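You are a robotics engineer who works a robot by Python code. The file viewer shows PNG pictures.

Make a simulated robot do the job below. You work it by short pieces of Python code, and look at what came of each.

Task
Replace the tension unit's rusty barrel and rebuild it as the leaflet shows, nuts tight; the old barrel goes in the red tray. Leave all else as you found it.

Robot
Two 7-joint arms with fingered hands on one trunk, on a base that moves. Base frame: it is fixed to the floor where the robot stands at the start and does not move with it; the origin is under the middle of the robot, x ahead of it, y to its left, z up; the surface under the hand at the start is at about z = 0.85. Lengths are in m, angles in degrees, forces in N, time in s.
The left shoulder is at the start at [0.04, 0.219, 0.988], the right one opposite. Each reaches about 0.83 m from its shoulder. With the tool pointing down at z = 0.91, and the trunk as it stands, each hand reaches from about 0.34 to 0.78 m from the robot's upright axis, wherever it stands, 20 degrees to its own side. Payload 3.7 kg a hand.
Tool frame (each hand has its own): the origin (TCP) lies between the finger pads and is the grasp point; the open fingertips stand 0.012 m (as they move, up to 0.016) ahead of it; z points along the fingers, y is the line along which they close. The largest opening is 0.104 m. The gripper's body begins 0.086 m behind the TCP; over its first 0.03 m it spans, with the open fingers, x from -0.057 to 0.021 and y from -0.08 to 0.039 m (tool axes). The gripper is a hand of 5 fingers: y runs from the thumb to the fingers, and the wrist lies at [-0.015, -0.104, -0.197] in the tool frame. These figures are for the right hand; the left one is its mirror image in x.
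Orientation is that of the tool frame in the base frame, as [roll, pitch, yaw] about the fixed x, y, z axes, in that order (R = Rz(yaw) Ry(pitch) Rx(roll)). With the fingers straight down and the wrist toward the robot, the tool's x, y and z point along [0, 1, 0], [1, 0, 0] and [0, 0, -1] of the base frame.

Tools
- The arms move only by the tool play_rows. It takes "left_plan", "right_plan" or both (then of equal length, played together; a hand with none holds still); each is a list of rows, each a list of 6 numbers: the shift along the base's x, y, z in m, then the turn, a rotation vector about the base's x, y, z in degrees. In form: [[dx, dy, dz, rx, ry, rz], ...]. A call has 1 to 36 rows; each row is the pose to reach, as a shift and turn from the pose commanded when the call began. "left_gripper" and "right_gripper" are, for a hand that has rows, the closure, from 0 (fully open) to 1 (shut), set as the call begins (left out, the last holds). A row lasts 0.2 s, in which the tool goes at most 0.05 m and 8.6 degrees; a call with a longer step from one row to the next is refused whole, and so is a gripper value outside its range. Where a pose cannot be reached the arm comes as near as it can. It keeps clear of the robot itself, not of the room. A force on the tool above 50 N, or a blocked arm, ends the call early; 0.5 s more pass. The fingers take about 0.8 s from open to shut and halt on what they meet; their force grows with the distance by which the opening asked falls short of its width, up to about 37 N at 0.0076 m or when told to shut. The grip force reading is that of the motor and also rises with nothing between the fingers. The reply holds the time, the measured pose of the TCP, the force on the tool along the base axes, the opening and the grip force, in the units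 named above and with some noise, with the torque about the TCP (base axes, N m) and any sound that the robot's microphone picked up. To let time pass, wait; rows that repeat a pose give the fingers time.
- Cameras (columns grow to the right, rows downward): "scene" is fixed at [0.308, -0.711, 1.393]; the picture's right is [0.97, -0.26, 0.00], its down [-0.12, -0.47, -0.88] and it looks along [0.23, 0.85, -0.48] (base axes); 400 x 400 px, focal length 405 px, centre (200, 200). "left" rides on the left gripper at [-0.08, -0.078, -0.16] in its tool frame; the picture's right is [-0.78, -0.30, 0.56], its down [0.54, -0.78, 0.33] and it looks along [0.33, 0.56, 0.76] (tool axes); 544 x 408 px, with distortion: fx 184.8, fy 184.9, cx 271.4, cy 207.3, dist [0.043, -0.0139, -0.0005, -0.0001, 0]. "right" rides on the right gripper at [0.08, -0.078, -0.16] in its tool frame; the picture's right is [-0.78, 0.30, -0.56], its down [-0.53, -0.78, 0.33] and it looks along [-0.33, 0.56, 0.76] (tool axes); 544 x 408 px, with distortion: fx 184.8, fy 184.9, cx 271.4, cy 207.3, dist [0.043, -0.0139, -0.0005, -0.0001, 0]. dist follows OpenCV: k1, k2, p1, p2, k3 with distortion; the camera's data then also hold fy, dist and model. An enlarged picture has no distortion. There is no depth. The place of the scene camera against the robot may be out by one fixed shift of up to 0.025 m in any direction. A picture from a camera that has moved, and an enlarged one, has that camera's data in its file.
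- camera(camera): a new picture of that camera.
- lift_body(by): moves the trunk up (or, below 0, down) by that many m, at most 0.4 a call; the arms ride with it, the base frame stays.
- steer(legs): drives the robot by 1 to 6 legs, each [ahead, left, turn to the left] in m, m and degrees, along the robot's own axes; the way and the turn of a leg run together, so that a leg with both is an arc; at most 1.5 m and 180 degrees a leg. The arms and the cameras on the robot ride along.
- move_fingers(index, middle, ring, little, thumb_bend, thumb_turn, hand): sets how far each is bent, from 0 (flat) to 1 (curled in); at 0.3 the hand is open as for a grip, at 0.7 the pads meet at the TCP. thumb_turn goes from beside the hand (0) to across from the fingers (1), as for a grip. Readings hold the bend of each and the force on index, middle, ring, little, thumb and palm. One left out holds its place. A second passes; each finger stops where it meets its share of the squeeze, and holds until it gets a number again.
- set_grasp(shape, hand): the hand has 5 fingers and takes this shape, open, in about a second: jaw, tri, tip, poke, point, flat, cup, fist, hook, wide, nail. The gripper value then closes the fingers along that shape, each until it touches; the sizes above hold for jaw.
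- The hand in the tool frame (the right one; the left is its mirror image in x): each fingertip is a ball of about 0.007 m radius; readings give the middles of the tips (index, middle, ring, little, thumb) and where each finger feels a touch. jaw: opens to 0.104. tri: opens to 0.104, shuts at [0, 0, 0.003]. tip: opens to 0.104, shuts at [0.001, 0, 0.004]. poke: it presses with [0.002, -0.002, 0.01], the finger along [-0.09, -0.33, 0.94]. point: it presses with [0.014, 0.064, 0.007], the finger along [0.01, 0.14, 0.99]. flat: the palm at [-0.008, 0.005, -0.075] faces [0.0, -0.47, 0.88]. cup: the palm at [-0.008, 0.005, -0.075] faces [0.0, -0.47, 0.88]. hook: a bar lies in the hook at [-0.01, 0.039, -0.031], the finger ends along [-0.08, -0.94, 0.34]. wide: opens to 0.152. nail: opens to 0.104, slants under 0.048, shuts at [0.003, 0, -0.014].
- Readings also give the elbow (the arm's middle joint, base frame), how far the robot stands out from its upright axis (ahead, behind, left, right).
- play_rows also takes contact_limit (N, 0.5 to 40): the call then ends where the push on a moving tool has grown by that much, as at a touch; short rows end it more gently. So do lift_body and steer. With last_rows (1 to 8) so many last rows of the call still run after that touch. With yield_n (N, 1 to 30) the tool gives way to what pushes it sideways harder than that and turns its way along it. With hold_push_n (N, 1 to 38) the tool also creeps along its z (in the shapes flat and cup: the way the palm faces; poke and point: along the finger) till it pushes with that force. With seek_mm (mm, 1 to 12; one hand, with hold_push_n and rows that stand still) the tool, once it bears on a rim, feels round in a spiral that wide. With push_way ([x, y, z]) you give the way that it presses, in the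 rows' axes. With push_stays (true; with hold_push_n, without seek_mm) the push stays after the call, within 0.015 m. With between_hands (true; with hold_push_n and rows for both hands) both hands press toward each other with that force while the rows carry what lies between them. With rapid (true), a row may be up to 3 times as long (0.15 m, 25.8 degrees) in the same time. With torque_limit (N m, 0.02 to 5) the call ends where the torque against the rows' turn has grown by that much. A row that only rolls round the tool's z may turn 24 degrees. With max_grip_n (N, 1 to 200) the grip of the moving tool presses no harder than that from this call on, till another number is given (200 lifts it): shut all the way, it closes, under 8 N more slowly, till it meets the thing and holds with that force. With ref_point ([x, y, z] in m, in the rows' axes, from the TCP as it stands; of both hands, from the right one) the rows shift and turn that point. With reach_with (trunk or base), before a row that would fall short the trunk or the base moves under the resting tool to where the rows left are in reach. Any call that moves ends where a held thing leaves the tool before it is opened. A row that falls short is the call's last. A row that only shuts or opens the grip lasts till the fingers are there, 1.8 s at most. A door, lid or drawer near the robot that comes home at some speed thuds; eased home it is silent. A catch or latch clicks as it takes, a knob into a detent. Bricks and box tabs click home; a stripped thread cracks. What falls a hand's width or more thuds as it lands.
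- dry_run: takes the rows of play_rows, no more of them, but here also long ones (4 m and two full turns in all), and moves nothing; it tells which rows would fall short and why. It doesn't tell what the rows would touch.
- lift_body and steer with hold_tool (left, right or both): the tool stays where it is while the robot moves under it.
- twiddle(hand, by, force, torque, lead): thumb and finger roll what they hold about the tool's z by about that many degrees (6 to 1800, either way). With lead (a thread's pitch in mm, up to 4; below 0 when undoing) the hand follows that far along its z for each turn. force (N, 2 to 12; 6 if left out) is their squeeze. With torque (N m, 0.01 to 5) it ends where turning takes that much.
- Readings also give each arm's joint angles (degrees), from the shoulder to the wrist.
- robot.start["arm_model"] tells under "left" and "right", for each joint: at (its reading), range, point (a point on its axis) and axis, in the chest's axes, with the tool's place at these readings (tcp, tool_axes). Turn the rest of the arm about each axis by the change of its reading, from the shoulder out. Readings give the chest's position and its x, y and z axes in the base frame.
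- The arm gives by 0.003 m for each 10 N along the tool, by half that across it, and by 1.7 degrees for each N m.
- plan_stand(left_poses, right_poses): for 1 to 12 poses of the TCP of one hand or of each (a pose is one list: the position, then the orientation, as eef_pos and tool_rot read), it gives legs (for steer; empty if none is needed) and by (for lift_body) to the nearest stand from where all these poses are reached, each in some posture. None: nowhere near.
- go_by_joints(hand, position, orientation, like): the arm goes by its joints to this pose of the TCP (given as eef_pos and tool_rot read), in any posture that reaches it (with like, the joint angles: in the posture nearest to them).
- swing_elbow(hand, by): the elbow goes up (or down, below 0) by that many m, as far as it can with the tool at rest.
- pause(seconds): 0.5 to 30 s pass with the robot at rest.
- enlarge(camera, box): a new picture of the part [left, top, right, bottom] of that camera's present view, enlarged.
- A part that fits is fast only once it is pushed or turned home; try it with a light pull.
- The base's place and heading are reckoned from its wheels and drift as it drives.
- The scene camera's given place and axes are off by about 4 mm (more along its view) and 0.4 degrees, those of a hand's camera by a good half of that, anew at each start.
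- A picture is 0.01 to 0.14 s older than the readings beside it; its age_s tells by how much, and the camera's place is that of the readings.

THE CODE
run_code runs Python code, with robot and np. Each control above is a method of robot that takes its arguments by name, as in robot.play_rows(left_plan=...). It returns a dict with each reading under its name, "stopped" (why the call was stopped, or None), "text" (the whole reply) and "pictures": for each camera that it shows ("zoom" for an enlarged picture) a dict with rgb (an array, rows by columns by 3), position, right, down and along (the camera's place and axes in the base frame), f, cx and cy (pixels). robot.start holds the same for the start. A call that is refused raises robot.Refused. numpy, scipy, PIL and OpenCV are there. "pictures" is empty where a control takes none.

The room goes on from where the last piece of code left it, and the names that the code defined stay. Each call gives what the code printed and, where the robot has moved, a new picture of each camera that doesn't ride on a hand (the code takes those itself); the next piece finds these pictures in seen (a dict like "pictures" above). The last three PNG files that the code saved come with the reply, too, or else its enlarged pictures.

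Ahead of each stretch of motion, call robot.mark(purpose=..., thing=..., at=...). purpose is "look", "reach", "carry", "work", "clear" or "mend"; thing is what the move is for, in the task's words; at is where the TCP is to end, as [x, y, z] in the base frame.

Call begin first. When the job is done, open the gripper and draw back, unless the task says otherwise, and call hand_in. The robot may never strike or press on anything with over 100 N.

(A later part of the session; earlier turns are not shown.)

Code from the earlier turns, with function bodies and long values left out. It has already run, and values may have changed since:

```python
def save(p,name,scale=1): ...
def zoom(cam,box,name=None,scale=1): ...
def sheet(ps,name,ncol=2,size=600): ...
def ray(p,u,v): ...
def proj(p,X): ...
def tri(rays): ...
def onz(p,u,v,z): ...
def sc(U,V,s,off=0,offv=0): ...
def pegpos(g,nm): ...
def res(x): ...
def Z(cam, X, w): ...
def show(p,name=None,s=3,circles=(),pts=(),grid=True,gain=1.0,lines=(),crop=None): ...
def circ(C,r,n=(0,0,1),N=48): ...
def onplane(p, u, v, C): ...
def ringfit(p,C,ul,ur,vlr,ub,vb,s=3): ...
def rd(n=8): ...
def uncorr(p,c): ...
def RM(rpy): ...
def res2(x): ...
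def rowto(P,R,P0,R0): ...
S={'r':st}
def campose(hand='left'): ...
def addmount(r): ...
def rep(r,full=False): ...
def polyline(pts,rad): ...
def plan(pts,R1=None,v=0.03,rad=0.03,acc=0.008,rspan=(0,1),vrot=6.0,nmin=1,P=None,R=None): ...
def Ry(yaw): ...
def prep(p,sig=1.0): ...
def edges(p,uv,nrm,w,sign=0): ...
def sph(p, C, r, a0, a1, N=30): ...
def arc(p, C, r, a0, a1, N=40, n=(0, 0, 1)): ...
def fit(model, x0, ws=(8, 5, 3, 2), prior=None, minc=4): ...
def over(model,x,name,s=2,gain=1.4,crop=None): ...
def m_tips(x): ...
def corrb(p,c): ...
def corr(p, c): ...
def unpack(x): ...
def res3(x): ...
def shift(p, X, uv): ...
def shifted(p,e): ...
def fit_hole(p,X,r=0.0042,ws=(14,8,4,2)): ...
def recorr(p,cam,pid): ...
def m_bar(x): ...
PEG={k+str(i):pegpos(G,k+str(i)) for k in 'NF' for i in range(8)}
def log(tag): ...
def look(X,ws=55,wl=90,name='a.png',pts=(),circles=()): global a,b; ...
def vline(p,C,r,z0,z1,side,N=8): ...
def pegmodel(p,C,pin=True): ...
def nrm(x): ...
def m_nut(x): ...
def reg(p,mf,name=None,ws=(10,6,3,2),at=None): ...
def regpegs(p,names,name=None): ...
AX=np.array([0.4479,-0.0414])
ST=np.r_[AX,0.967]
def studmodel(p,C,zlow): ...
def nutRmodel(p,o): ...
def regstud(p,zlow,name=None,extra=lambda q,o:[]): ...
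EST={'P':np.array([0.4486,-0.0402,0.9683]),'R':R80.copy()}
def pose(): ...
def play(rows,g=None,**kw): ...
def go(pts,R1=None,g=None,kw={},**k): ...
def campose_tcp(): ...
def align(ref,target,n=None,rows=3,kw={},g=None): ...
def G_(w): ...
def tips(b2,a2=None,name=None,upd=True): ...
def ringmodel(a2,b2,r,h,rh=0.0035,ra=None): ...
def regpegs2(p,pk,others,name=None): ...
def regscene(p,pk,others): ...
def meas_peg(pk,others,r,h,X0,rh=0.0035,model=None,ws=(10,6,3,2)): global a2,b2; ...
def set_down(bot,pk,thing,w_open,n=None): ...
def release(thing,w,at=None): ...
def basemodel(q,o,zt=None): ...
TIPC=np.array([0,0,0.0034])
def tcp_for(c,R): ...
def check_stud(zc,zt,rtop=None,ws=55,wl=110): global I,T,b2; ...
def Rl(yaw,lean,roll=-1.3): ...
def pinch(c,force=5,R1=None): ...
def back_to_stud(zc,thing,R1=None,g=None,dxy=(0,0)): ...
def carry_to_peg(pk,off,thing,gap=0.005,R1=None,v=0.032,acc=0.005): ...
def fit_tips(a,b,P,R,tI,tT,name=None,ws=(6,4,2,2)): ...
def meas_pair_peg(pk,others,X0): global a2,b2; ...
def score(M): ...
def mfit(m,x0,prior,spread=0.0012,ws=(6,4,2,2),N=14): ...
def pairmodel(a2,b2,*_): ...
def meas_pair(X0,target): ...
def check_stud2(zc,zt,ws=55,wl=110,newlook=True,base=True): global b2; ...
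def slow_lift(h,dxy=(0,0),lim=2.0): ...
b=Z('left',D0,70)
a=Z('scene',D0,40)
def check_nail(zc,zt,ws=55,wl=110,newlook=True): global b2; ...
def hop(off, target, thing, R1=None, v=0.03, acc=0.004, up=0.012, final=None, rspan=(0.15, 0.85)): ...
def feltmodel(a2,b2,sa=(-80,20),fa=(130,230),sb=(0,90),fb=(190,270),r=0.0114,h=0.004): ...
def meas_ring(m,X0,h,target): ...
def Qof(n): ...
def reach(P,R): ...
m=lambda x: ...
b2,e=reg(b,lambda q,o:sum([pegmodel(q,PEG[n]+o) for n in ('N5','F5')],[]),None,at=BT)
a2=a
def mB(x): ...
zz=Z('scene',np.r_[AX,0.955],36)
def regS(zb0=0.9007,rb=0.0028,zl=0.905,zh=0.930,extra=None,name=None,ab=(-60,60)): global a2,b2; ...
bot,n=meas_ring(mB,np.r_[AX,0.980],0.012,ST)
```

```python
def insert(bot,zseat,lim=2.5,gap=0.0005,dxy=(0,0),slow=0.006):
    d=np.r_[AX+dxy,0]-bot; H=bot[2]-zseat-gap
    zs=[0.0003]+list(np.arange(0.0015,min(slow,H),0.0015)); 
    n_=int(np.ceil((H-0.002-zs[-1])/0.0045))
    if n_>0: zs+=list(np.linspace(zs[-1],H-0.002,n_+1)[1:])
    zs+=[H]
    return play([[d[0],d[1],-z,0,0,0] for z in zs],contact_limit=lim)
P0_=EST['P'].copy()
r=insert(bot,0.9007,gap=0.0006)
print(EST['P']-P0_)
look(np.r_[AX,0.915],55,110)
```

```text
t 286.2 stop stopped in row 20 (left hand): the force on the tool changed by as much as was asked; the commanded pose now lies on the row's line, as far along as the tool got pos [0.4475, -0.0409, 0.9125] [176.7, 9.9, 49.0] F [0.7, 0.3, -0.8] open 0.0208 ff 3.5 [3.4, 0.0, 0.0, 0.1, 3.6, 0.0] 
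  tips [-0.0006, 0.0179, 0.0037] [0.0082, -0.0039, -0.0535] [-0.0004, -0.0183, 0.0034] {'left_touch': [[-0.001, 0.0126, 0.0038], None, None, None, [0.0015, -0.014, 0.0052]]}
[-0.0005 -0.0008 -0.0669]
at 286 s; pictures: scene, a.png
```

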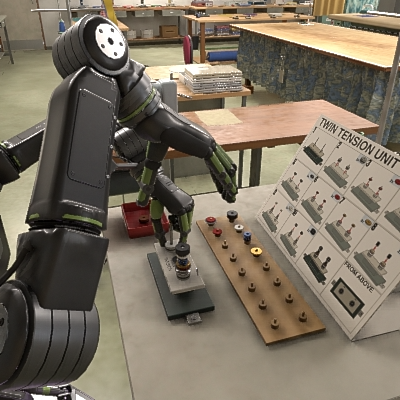

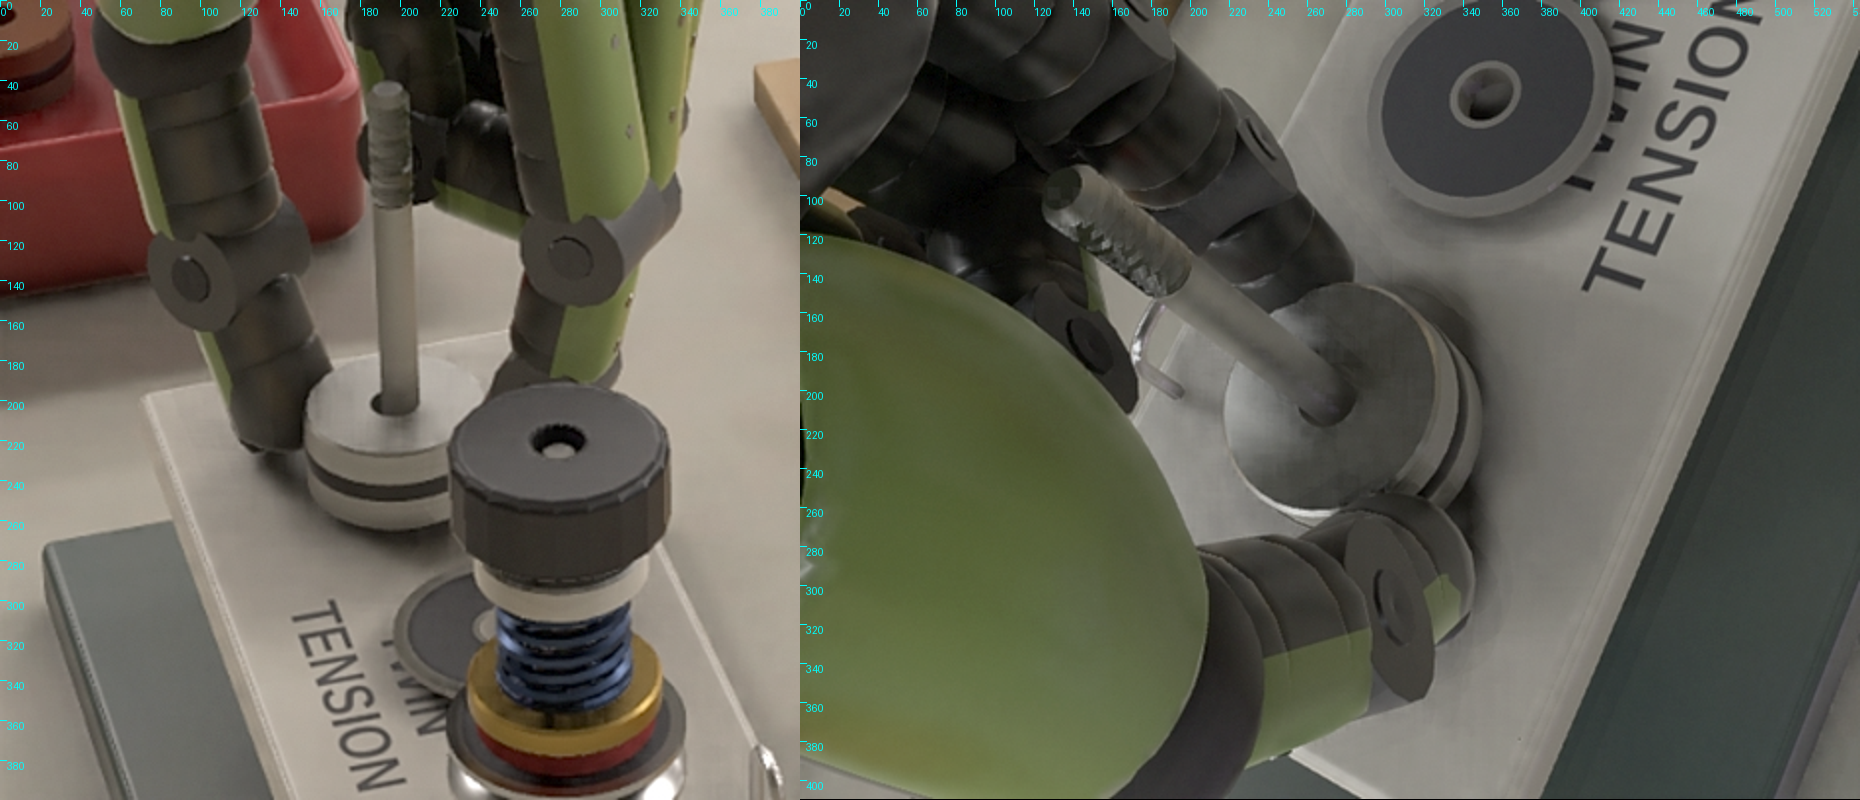

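```python
release('new barrel',0.033)
R48=Rl(48,12)
def to_peg(pk,zc,thing,R1,g=None,cen=None,zup=0.945,dxy=(0,0),exitd=0.045):
    P,R=pose(); c=np.r_[PEG[pk][:2]+dxy,zc]; E=c-R1@(TIPC if cen is None else cen)
    xh=np.r_[R[:2,0]/np.linalg.norm(R[:2,0]),0]; z1=max(zup,P[2]+0.02)
    robot.mark(purpose='reach',thing=thing,at=list(map(float,E)))
    return go([[P[0],P[1],z1],np.r_[P[:2]+xh[:2]*exitd,z1+0.004],E+[0,0,0.06],E],R1,g=g,v=0.035,acc=0.004,rad=[(0.014,0.018),(0.02,0.03),(0.04,0.035)],rspan=(0.3,0.85))
r=to_peg('N1',0.8712,'lower felt',R48)
look(PEG['N1']-[0,0,0.004],55,110)
```

```text
t 288.3 stop None pos [0.4476, -0.0408, 0.9127] [176.7, 9.9, 49.0] F [-1.6, 0.3, 2.3] open 0.0338 ff 0.1 [0.0, 0.0, 0.0, 0.0, 2.5, 0.0] 
  tips [-0.0001, 0.024, 0.0039] [0.0081, -0.0036, -0.0475] [0.0006, -0.0254, 0.0032] {'left_touch': [None, None, None, None, [0.0055, -0.0267, 0.0112]]}
t 292.5 stop None pos [0.5772, 0.0439, 0.8728] [178.2, 11.5, 48.1] F [-0.1, -0.6, 0.0] open 0.0322 ff 0.2 [0.0, 0.0, 0.0, 0.0, 0.1, 0.0] 
  tips [-0.0001, 0.024, 0.0039] [0.0081, -0.0036, -0.0475] [-0.0004, -0.0243, 0.0034] {}
at 293 s; pictures: scene, a.png
```

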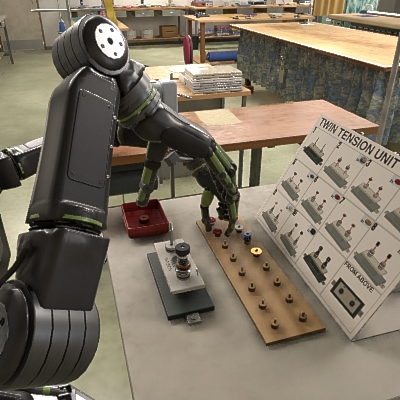

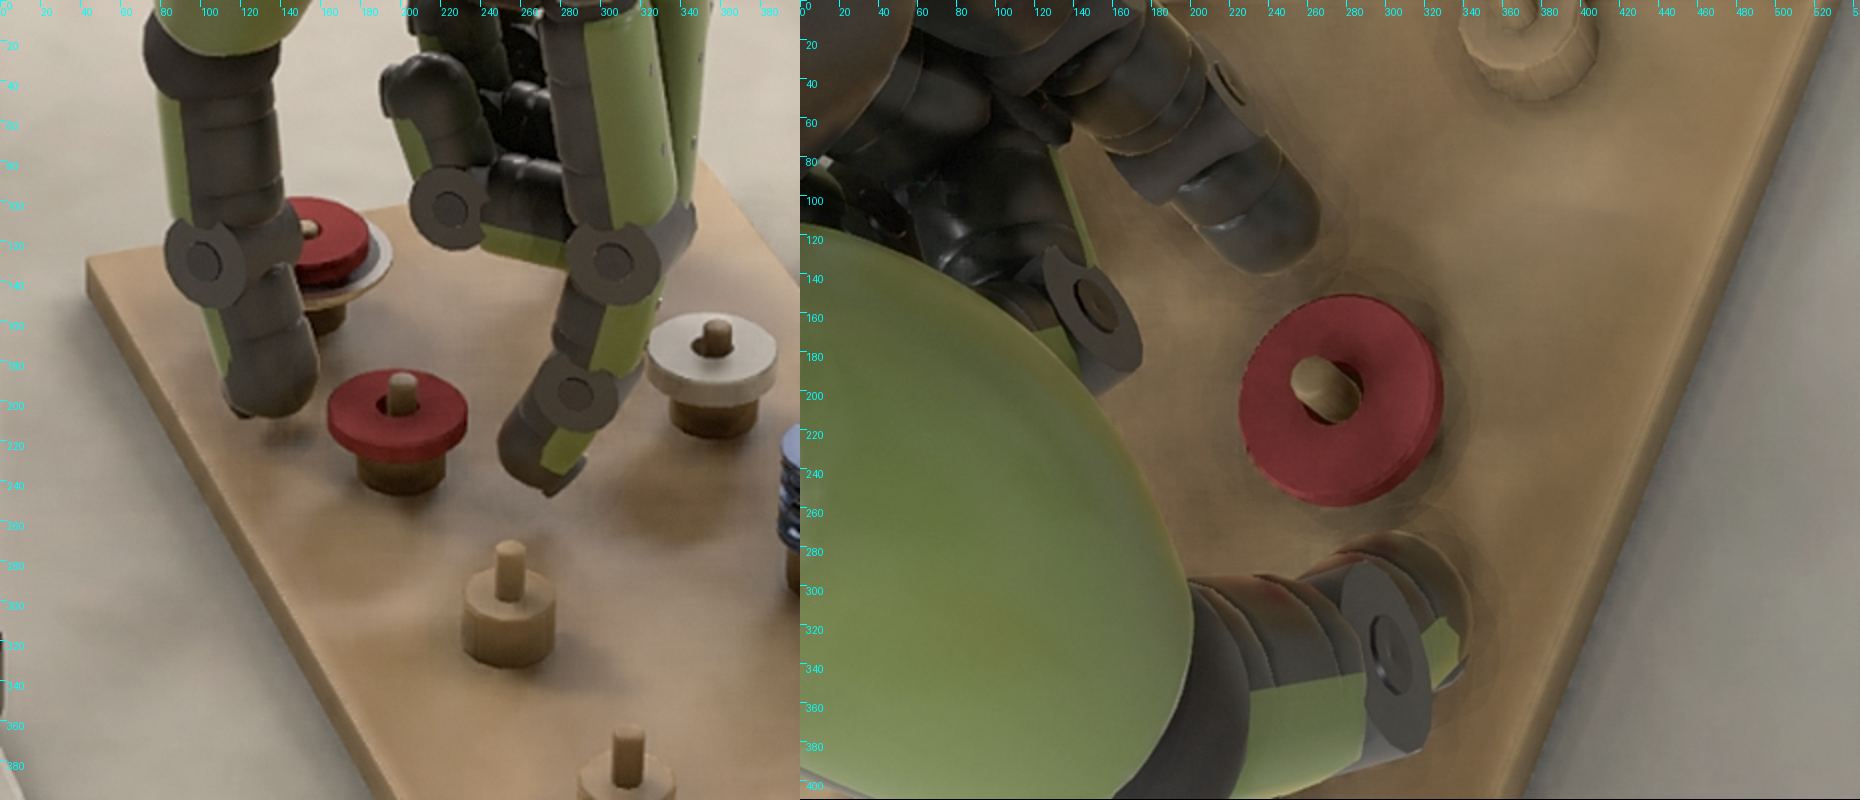

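```python
def regP(pk,zb=None,others=()):
    global a2,b2
    def mf(q,o):
        C=PEG[pk]+o
        return sum([pegmodel(q,PEG[n]+o) for n in others],[])+[(q,vline(q,C,0.00245,0.8728+o[2],0.8755+o[2],s_,N=10),0) for s_ in (1,-1)]+[(q,arc(q,C-[0,0,0.0006],0.0023,110,250,N=20),0)]
    b2,e=reg(b,mf,'b.png',at=PEG[pk],ws=(8,5,3,2)); a2,e2=regscene(a,pk,[]); print('reg',e,e2)
def meas_tips(name='a.png',upd=0.6,aT=(-10,80),aI=(110,220),bI=(-20,130),bT=(-110,-10)):
    P,R=pose(); tI,tT=np.array(S['r']['left_fingertips'][0]),np.array(S['r']['left_fingertips'][4]); ty_=R[:,1]
    m=lambda x:[(a2,sph(a2,P+x[:3]+R@tT+ty_*x[4],0.008,*aT),0),(a2,sph(a2,P+x[:3]+R@tI+ty_*x[3],0.007,*aI),0),(b2,sph(b2,P+x[:3]+R@tI+ty_*x[3],0.007,*bI),0),(b2,sph(b2,P+x[:3]+R@tT+ty_*x[4],0.008,*bT),0)]
    x=mfit(m,np.zeros(5),[.003]*3+[.0003]*2,N=14); over(m,x,name,1.8)
    I=P+x[:3]+R@tI+ty_*x[3]; T=P+x[:3]+R@tT+ty_*x[4]
    v=P+x[:3]+ty_*(x[3]+x[4])/2; rd_=(np.array(S['r']['left_eef_pos'])+campose_tcp())/2
    print('vision',v,x[3:],'est',P,'read',S['r']['left_eef_pos'],'cam',campose_tcp(),'\n I',I,'T',T,'mid',(I+T)/2)
    EST['P']=upd*v+(1-upd)/2*(P+rd_); return I,T
regP('N1',others=['N2'])
m=feltmodel(a2,b2,sa=(-60,60),fa=(100,140),sb=(0,90),fb=(150,290)); x=mfit(m,np.r_[PEG['N1'][:2],0.872,0,0],[.02]*3+[.0001]*2); over(m,x,'c.png',1.8); FC=x[:3]; print('felt top',FC)
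I,T=meas_tips()
```

```text
reg [-0.0012  0.001  -0.0008] [-0.0002 -0.     -0.0001]
scores [np.float64(5.43), np.float64(5.43), np.float64(5.43), np.float64(5.43), np.float64(5.43)]
felt top [0.5739 0.0435 0.8717]
scores [np.float64(5.07), np.float64(5.07), np.float64(5.06), np.float64(5.06), np.float64(5.04)]
vision [0.5759 0.0454 0.8737] [ 0.001 -0.   ] est [0.5751 0.0441 0.8745] read [0.5772, 0.0439, 0.8728] cam [0.5778 0.0437 0.8735] 
 I [0.5936 0.0282 0.8705] T [0.5568 0.0611 0.8699] mid [0.5752 0.0447 0.8702]
at 293 s; pictures: b.png, c.png, a.png
```

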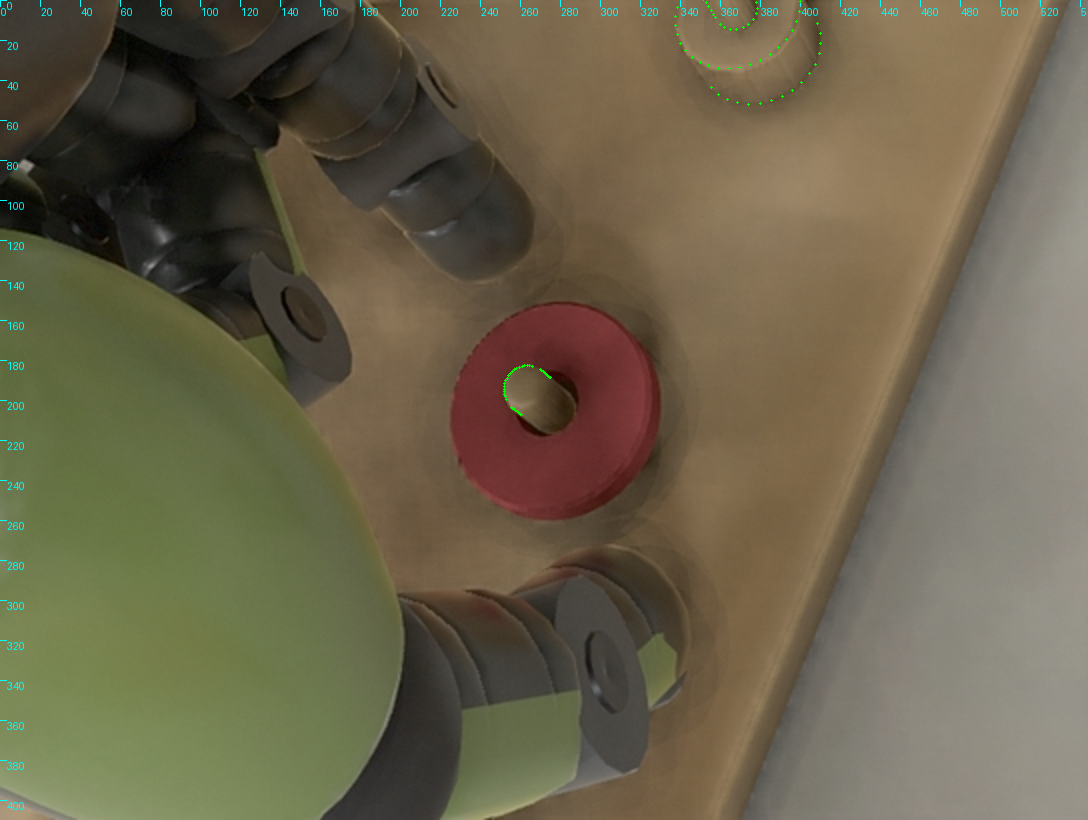

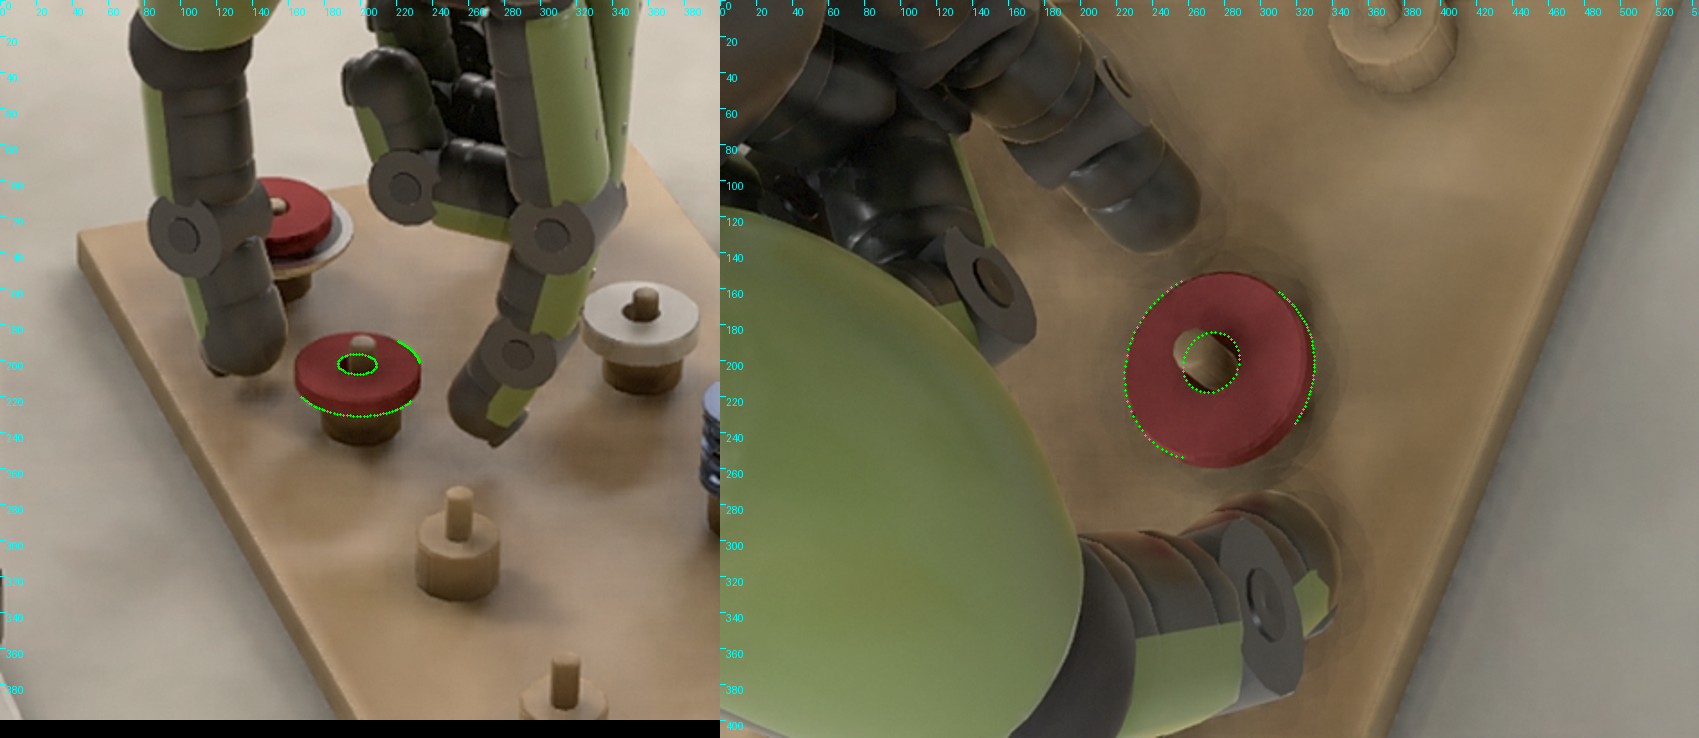

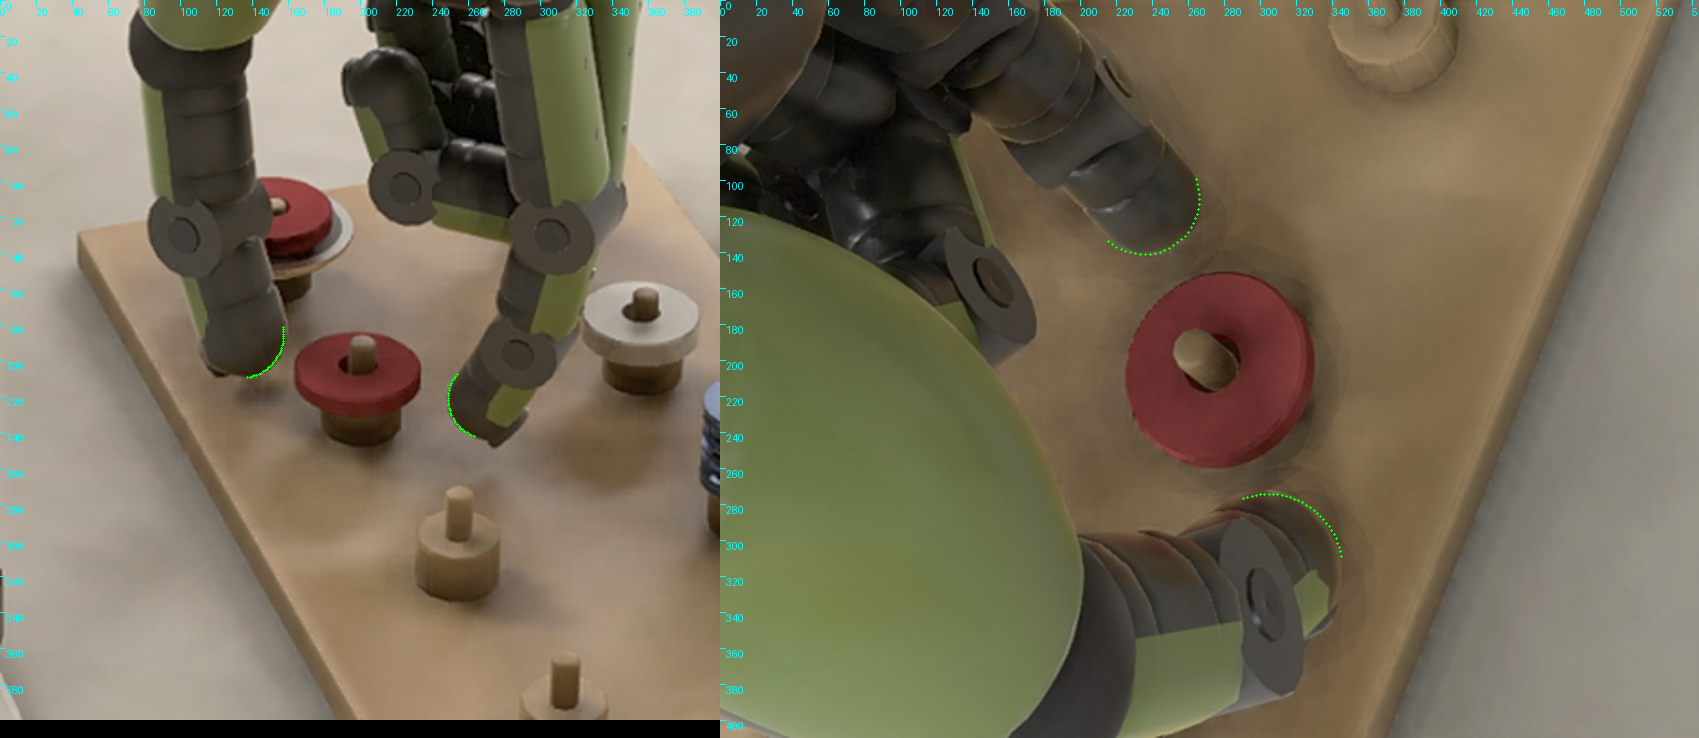

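```python
def close_at(d,force):
    r=play([list(d)+[0,0,0]]*5,g=1.0,max_grip_n=force)
    if r['left_finger forces'][0]<force*0.4 or r['left_finger forces'][4]<force*0.4: r=play([[0]*6])
    return r
def to_stud(botT,thing,zs,R1=None,lift=0.014,hov=0.003,v=0.03,acc=0.003):
    # botT: part's underside centre in the tool frame
    P,R=pose(); R1=R if R1 is None else R1
    robot.mark(purpose='carry',thing=thing,at=list(map(float,np.r_[AX,zs]-R1@botT)))
    E=np.r_[AX,0.967+hov]-R1@botT; u=(E-P)[:2]; u/=np.linalg.norm(u)
    L=[[P[0],P[1],P[2]+lift+0.045],[*(E[:2]-u*0.06),E[2]+0.018],[*E[:2],E[2]+0.016],E]
    rows=plan(L,R1,v=v,acc=acc,rad=[(0.04,0.04),(0.04,0.03),(0.03,0.014)],rspan=(0.3,0.85))
    return play(rows)
r=close_at(np.array([0.5743,0.0434,0.8703])-(I+T)/2,4)
ok=r['left_finger forces'][0]>1.5 and r['left_finger forces'][4]>1.5 and 0.016<r['left_opening']<0.024
if ok:
    P,R=pose(); botT=R.T@(np.array([0.5743,0.0435,0.868])-P); print(botT)
    r=to_stud(botT,'lower felt',0.9128)
    look(ST+[0,0,0.003],55,110)
else: look(PEG['N1']-[0,0,0.004],55,110)
```

```text
t 294.0 stop None pos [0.5755, 0.0422, 0.8745] [178.2, 11.5, 48.1] F [0.4, 0.8, 0.2] open 0.013 ff 3.9 [5.1, 0.1, 0.0, 0.0, 5.0, 0.1] 
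  tips [0.0007, 0.0143, 0.0046] [0.0084, -0.0031, -0.0532] [0.0003, -0.0178, 0.0033] {'left_touch': [[0.0013, 0.0084, 0.0045], None, None, None, [0.0008, -0.012, 0.0037]]}
at 294 s; pictures: scene, a.png
```

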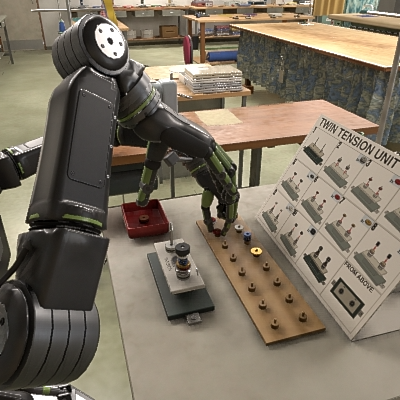

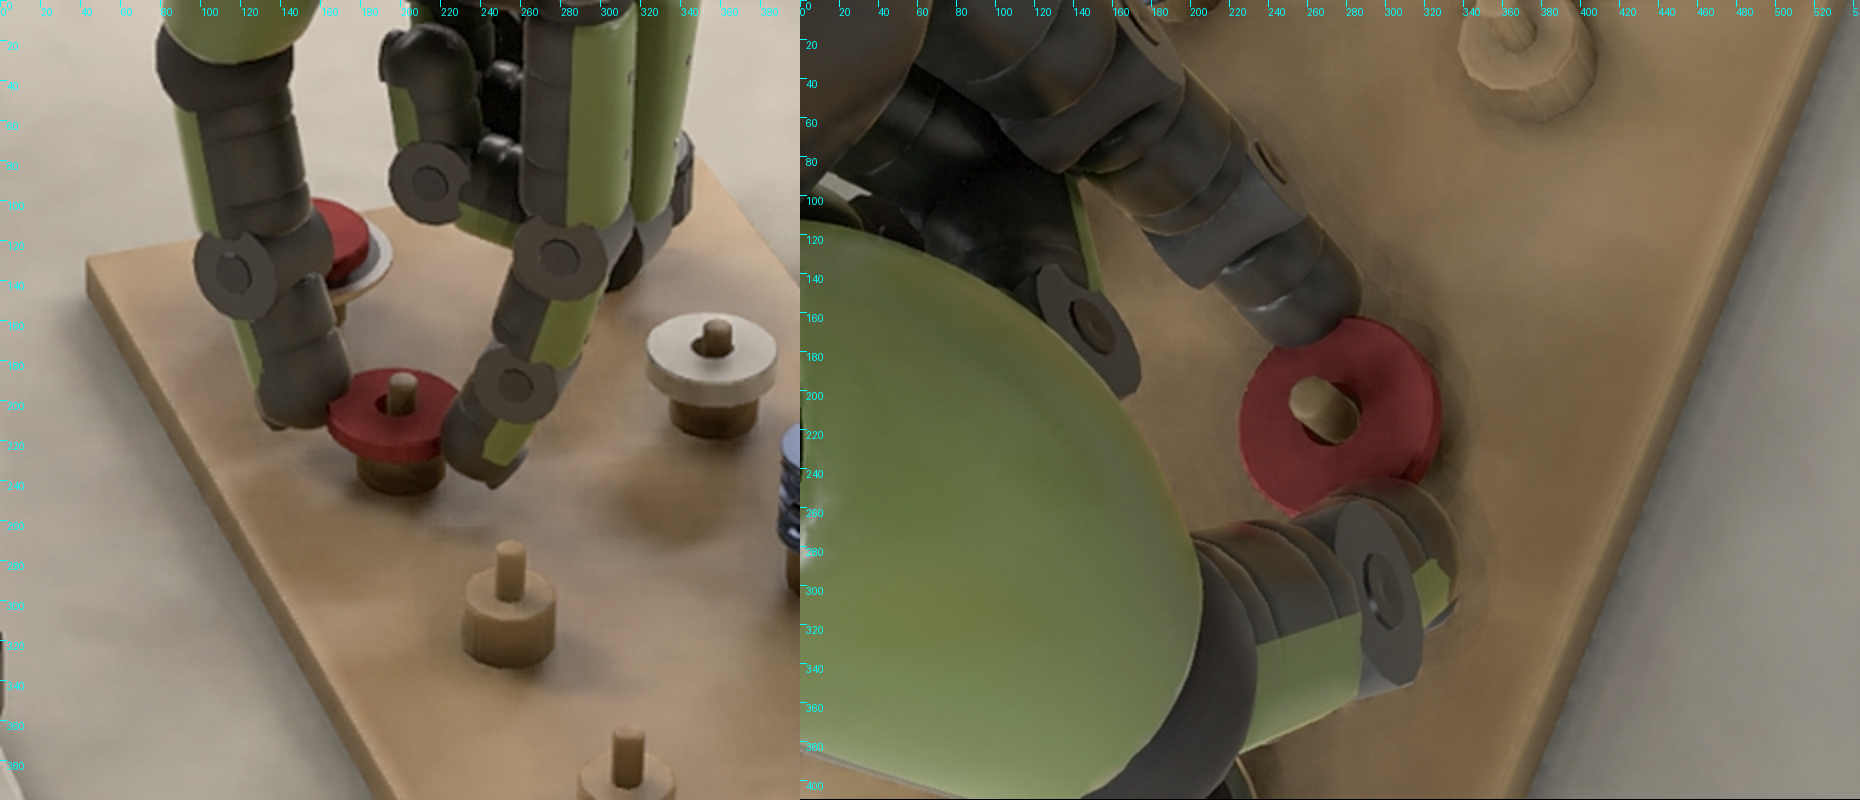

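```python
P,R=pose(); botT=R.T@(np.array([0.5741,0.0436,0.868])-P); print(botT)
r=to_stud(botT,'lower felt',0.9128)
look(ST+[0,0,0.003],55,110)
regS(zb0=0.9007,rb=0.0129,zl=0.916,zh=0.940,name='b.png',ab=(-30,70))
m=feltmodel(a2,b2,sa=(-60,20),fa=(130,230),sb=(10,80),fb=(190,270)); bot,n=meas_ring(m,np.r_[AX,0.974],0.004,ST)
```

```text
[ 0.0006 -0.001   0.0059]
t 298.9 stop None pos [0.4487, -0.0432, 0.9757] [178.3, 11.5, 48.1] F [0.2, -0.5, 0.2] open 0.0115 ff 4.2 [5.1, 0.0, 0.0, 0.0, 4.9, 0.0] 
  tips [0.0007, 0.0143, 0.0046] [0.0084, -0.0033, -0.0554] [-0.0008, -0.0179, 0.0029] {'left_touch': [[-0.0005, 0.0091, 0.0048], None, None, None, [0.0007, -0.0123, 0.0041]]}
reg [-0.0027  0.001  -0.0013] [ 0.0001 -0.0001 -0.0002]
scores [np.float64(5.21), np.float64(5.2), np.float64(4.51), np.float64(4.51), np.float64(4.5)]
top [ 0.4452 -0.0413  0.9723] n [0.0215 0.0461 0.9987] bottom-target (mm) [-2.8073 -0.0352  1.2759] bottom-tcp [-3.8804  0.0394 -7.5877]
at 299 s; pictures: scene, b.png, a.png
```

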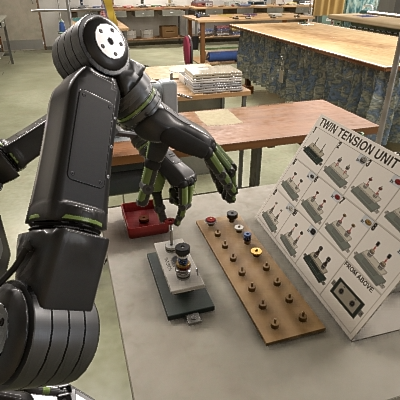

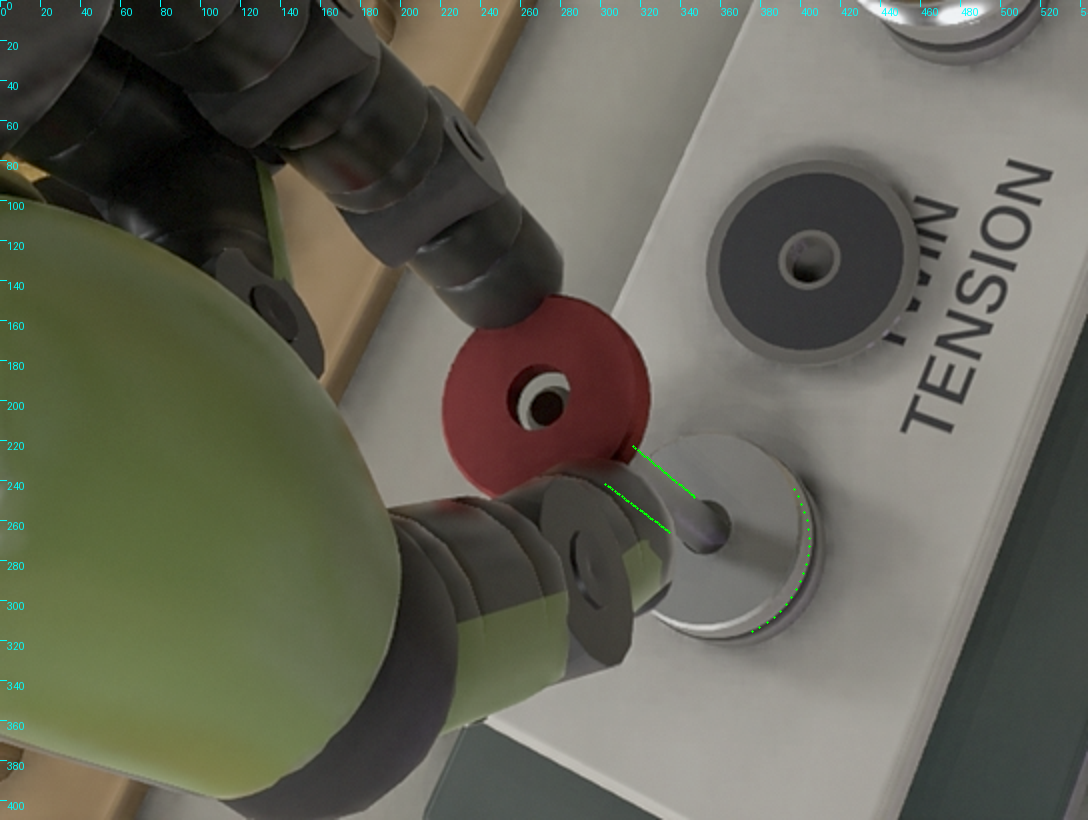

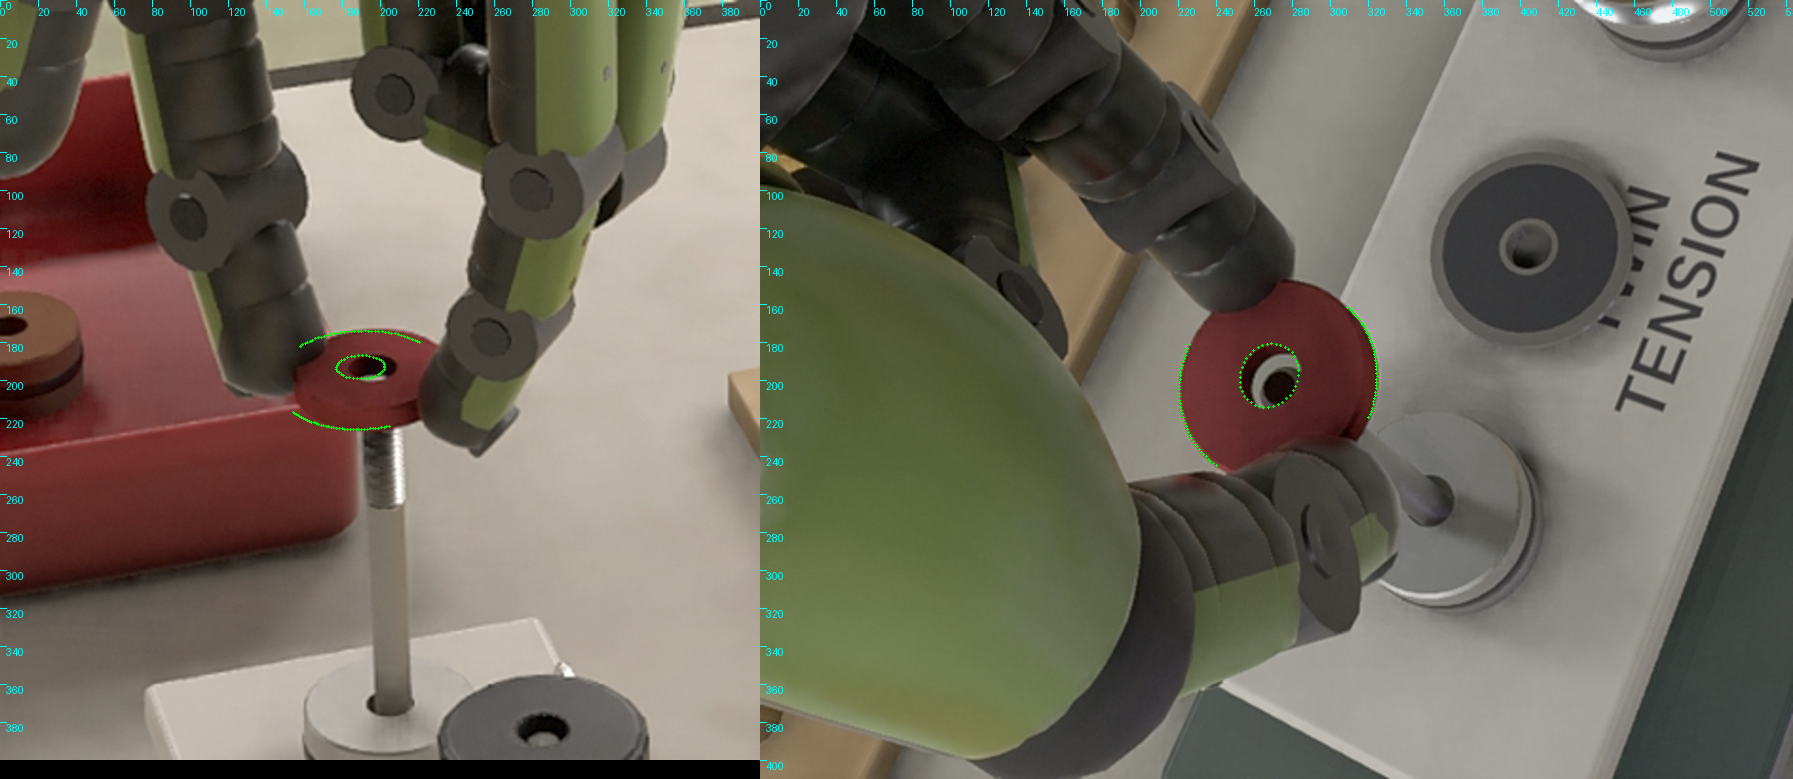

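```python
def mreg(p,mf,at,name=None,spread=0.0012,ws=(5,3,2),N=24,prior=0.003):
    d=at-p['position']; d/=np.linalg.norm(d); e1=np.cross(d,[0,0,1]); e1/=np.linalg.norm(e1); e2=np.cross(d,e1)
    m=lambda x: mf(p,x[0]*e1+x[1]*e2); rng=np.random.default_rng(1); res=[]
    for i in range(N):
        x=fit(m,rng.normal(0,spread,2)*(i>0),ws=ws,prior=[prior]*2,minc=1.5); res.append((score(m(x)),x))
    res.sort(key=lambda t:-t[0]); x=res[0][1]; print('mreg',[(round(s_,2),np.round(x_*1000,1)) for s_,x_ in res[:1]+res[8:9]+res[16:17]])
    if name: over(m,x,name,2)
    o=x[0]*e1+x[1]*e2
    return shifted(p,-o),-o
DC=np.array([0.4535,-0.0847,0.9048])
b2,e=mreg(b,lambda q,o:[(q,arc(q,ST+o,0.0022,0,360,N=30),1)],ST,'b.png'); print(e)
md=lambda x:[(b2,arc(b2,np.r_[x[:2],0.9048],0.0155,100,300),0),(b2,arc(b2,np.r_[x[:2],0.9048],0.0035,0,360),0)]
xd=fit(md,DC[:2],ws=(8,5,3,2)); print('disc',xd); over(md,xd,'c.png',2)
m=feltmodel(a2,b2,sa=(-60,20),fa=(130,230),sb=(10,80),fb=(190,270)); bot,n=meas_ring(m,np.r_[AX,0.974],0.004,ST)
```

```text
mreg [(np.float64(6.32), array([ 0.4, -1.8])), (np.float64(6.19), array([ 0.3, -1.7])), (np.float64(5.75), array([ 0.2, -1.6]))]
[-0.0015  0.0007 -0.0008]
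disc [ 0.4533 -0.083 ]
scores [np.float64(5.99), np.float64(5.99), np.float64(5.99), np.float64(5.99), np.float64(5.99)]
top [ 0.4466 -0.0416  0.9723] n [0.018  0.0252 0.9995] bottom-target (mm) [-1.3916 -0.3132  1.326 ] bottom-tcp [-2.4646 -0.2386 -7.5376]
at 299 s; pictures: b.png, c.png, a.png
```

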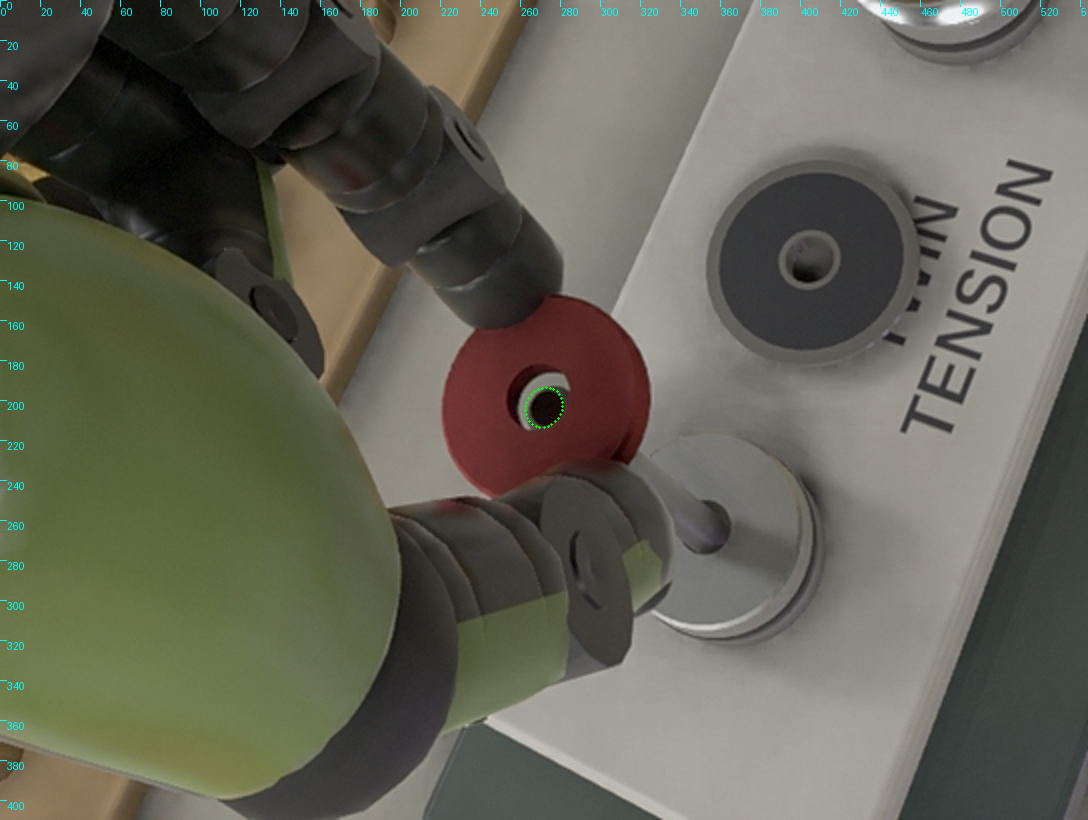

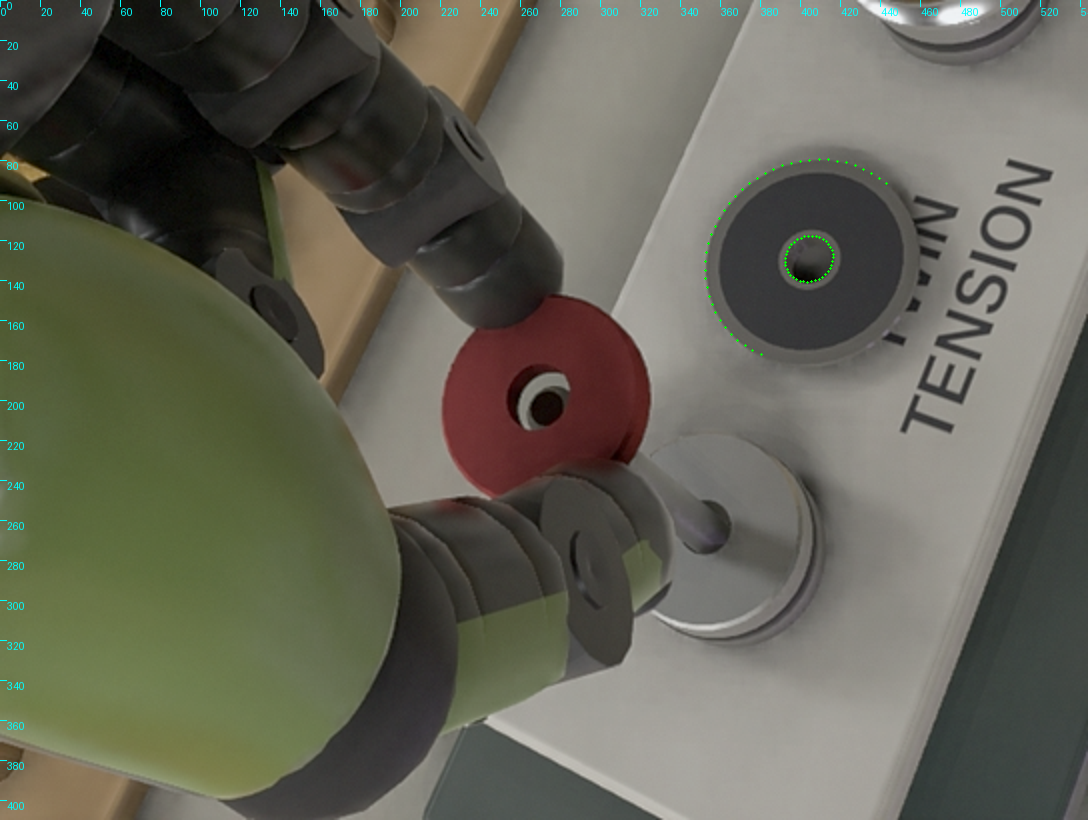

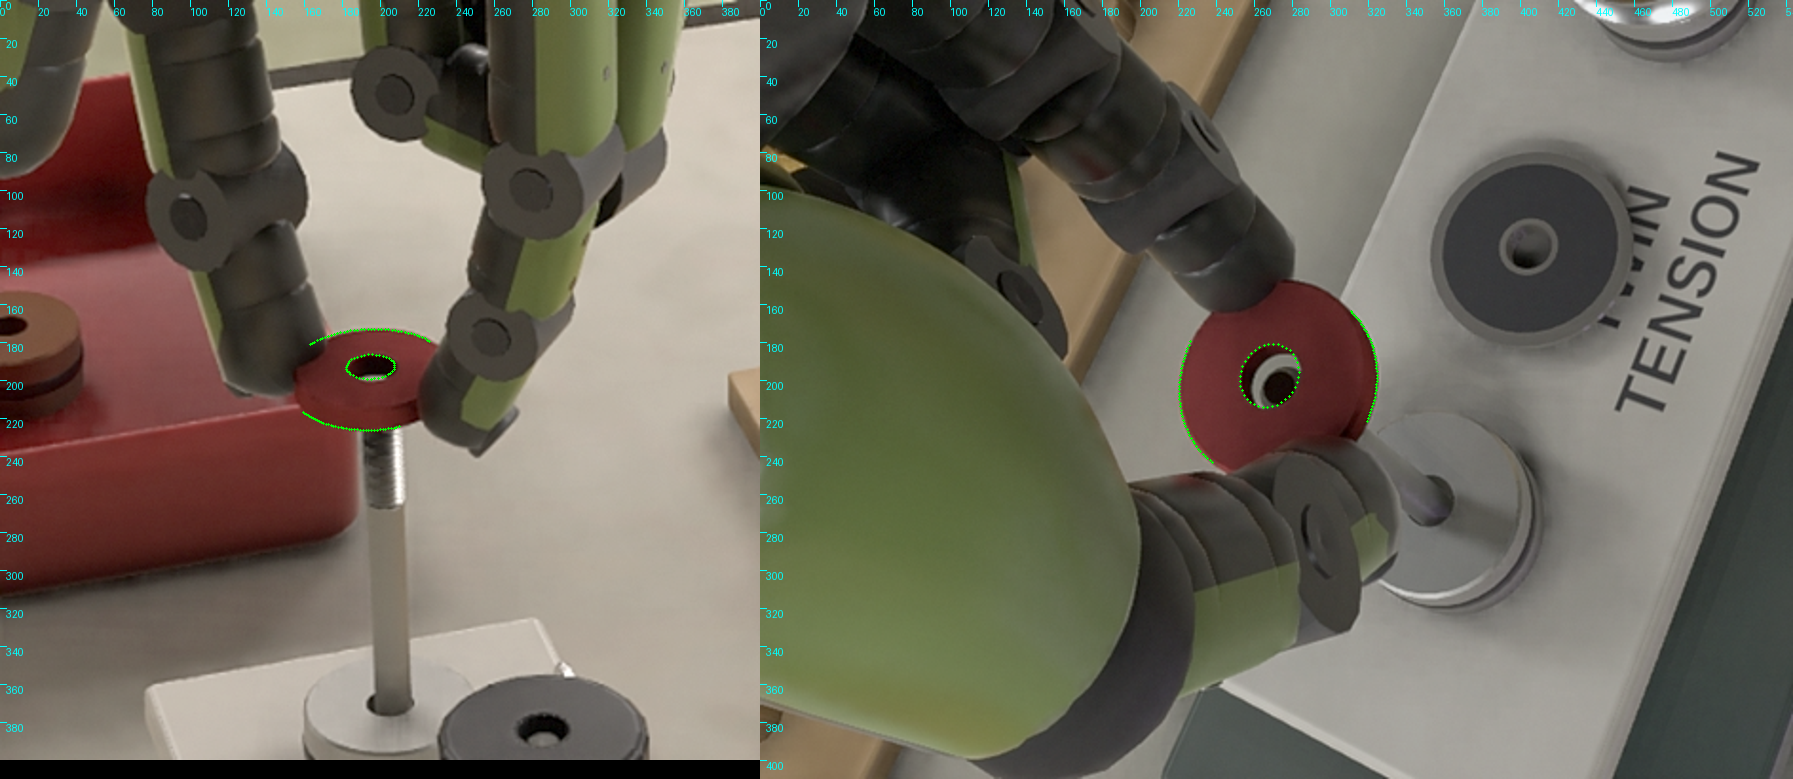

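```python
DC=np.r_[xd,0.9048]
def discmodel(q,o): return [(q,arc(q,DC+o,0.0155,100,300),0),(q,arc(q,DC+o,0.0035,0,360),0)]
r=align(bot,ST+[0.0001,0.0,0.0008],n,rows=2)
look(ST+[0,0,0.003],55,110)
b2,e=mreg(b,lambda q,o:[(q,arc(q,ST+o,0.0022,0,360,N=30),1)]+discmodel(q,o),ST,'b.png'); a2=shifted(a,np.array([0.0001,-0.0001,-0.0002])); print(e)
m=feltmodel(a2,b2,sa=(-60,20),fa=(130,230),sb=(10,80),fb=(190,270)); bot,n=meas_ring(m,np.r_[AX,0.972],0.004,ST)
```

```text
t 299.6 stop None pos [0.449, -0.0428, 0.9759] [178.8, 9.8, 48.2] F [-0.6, -0.2, 0.1] open 0.012 ff 4.1 [4.9, 0.1, 0.1, 0.1, 4.9, 0.0] 
  tips [0.0007, 0.0143, 0.0046] [0.0084, -0.0033, -0.0554] [0.001, -0.0177, 0.0027] {'left_touch': [[-0.0003, 0.0089, 0.0046], None, None, None, [0.0006, -0.012, 0.0043]]}
mreg [(np.float64(5.32), array([ 0.3, -2.6])), (np.float64(3.65), array([ 0.6, -1.8])), (np.float64(3.41), array([ 0.5, -1.6]))]
[-0.0023  0.0006 -0.0012]
scores [np.float64(6.01), np.float64(6.01), np.float64(6.01), np.float64(6.01), np.float64(6.01)]
top [ 0.4474 -0.0407  0.9725] n [-0.0101 -0.0072  0.9999] bottom-target (mm) [-0.4909  0.7407  1.485 ] bottom-tcp [-2.9194  0.6931 -6.8994]
at 300 s; pictures: scene, b.png, a.png
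```

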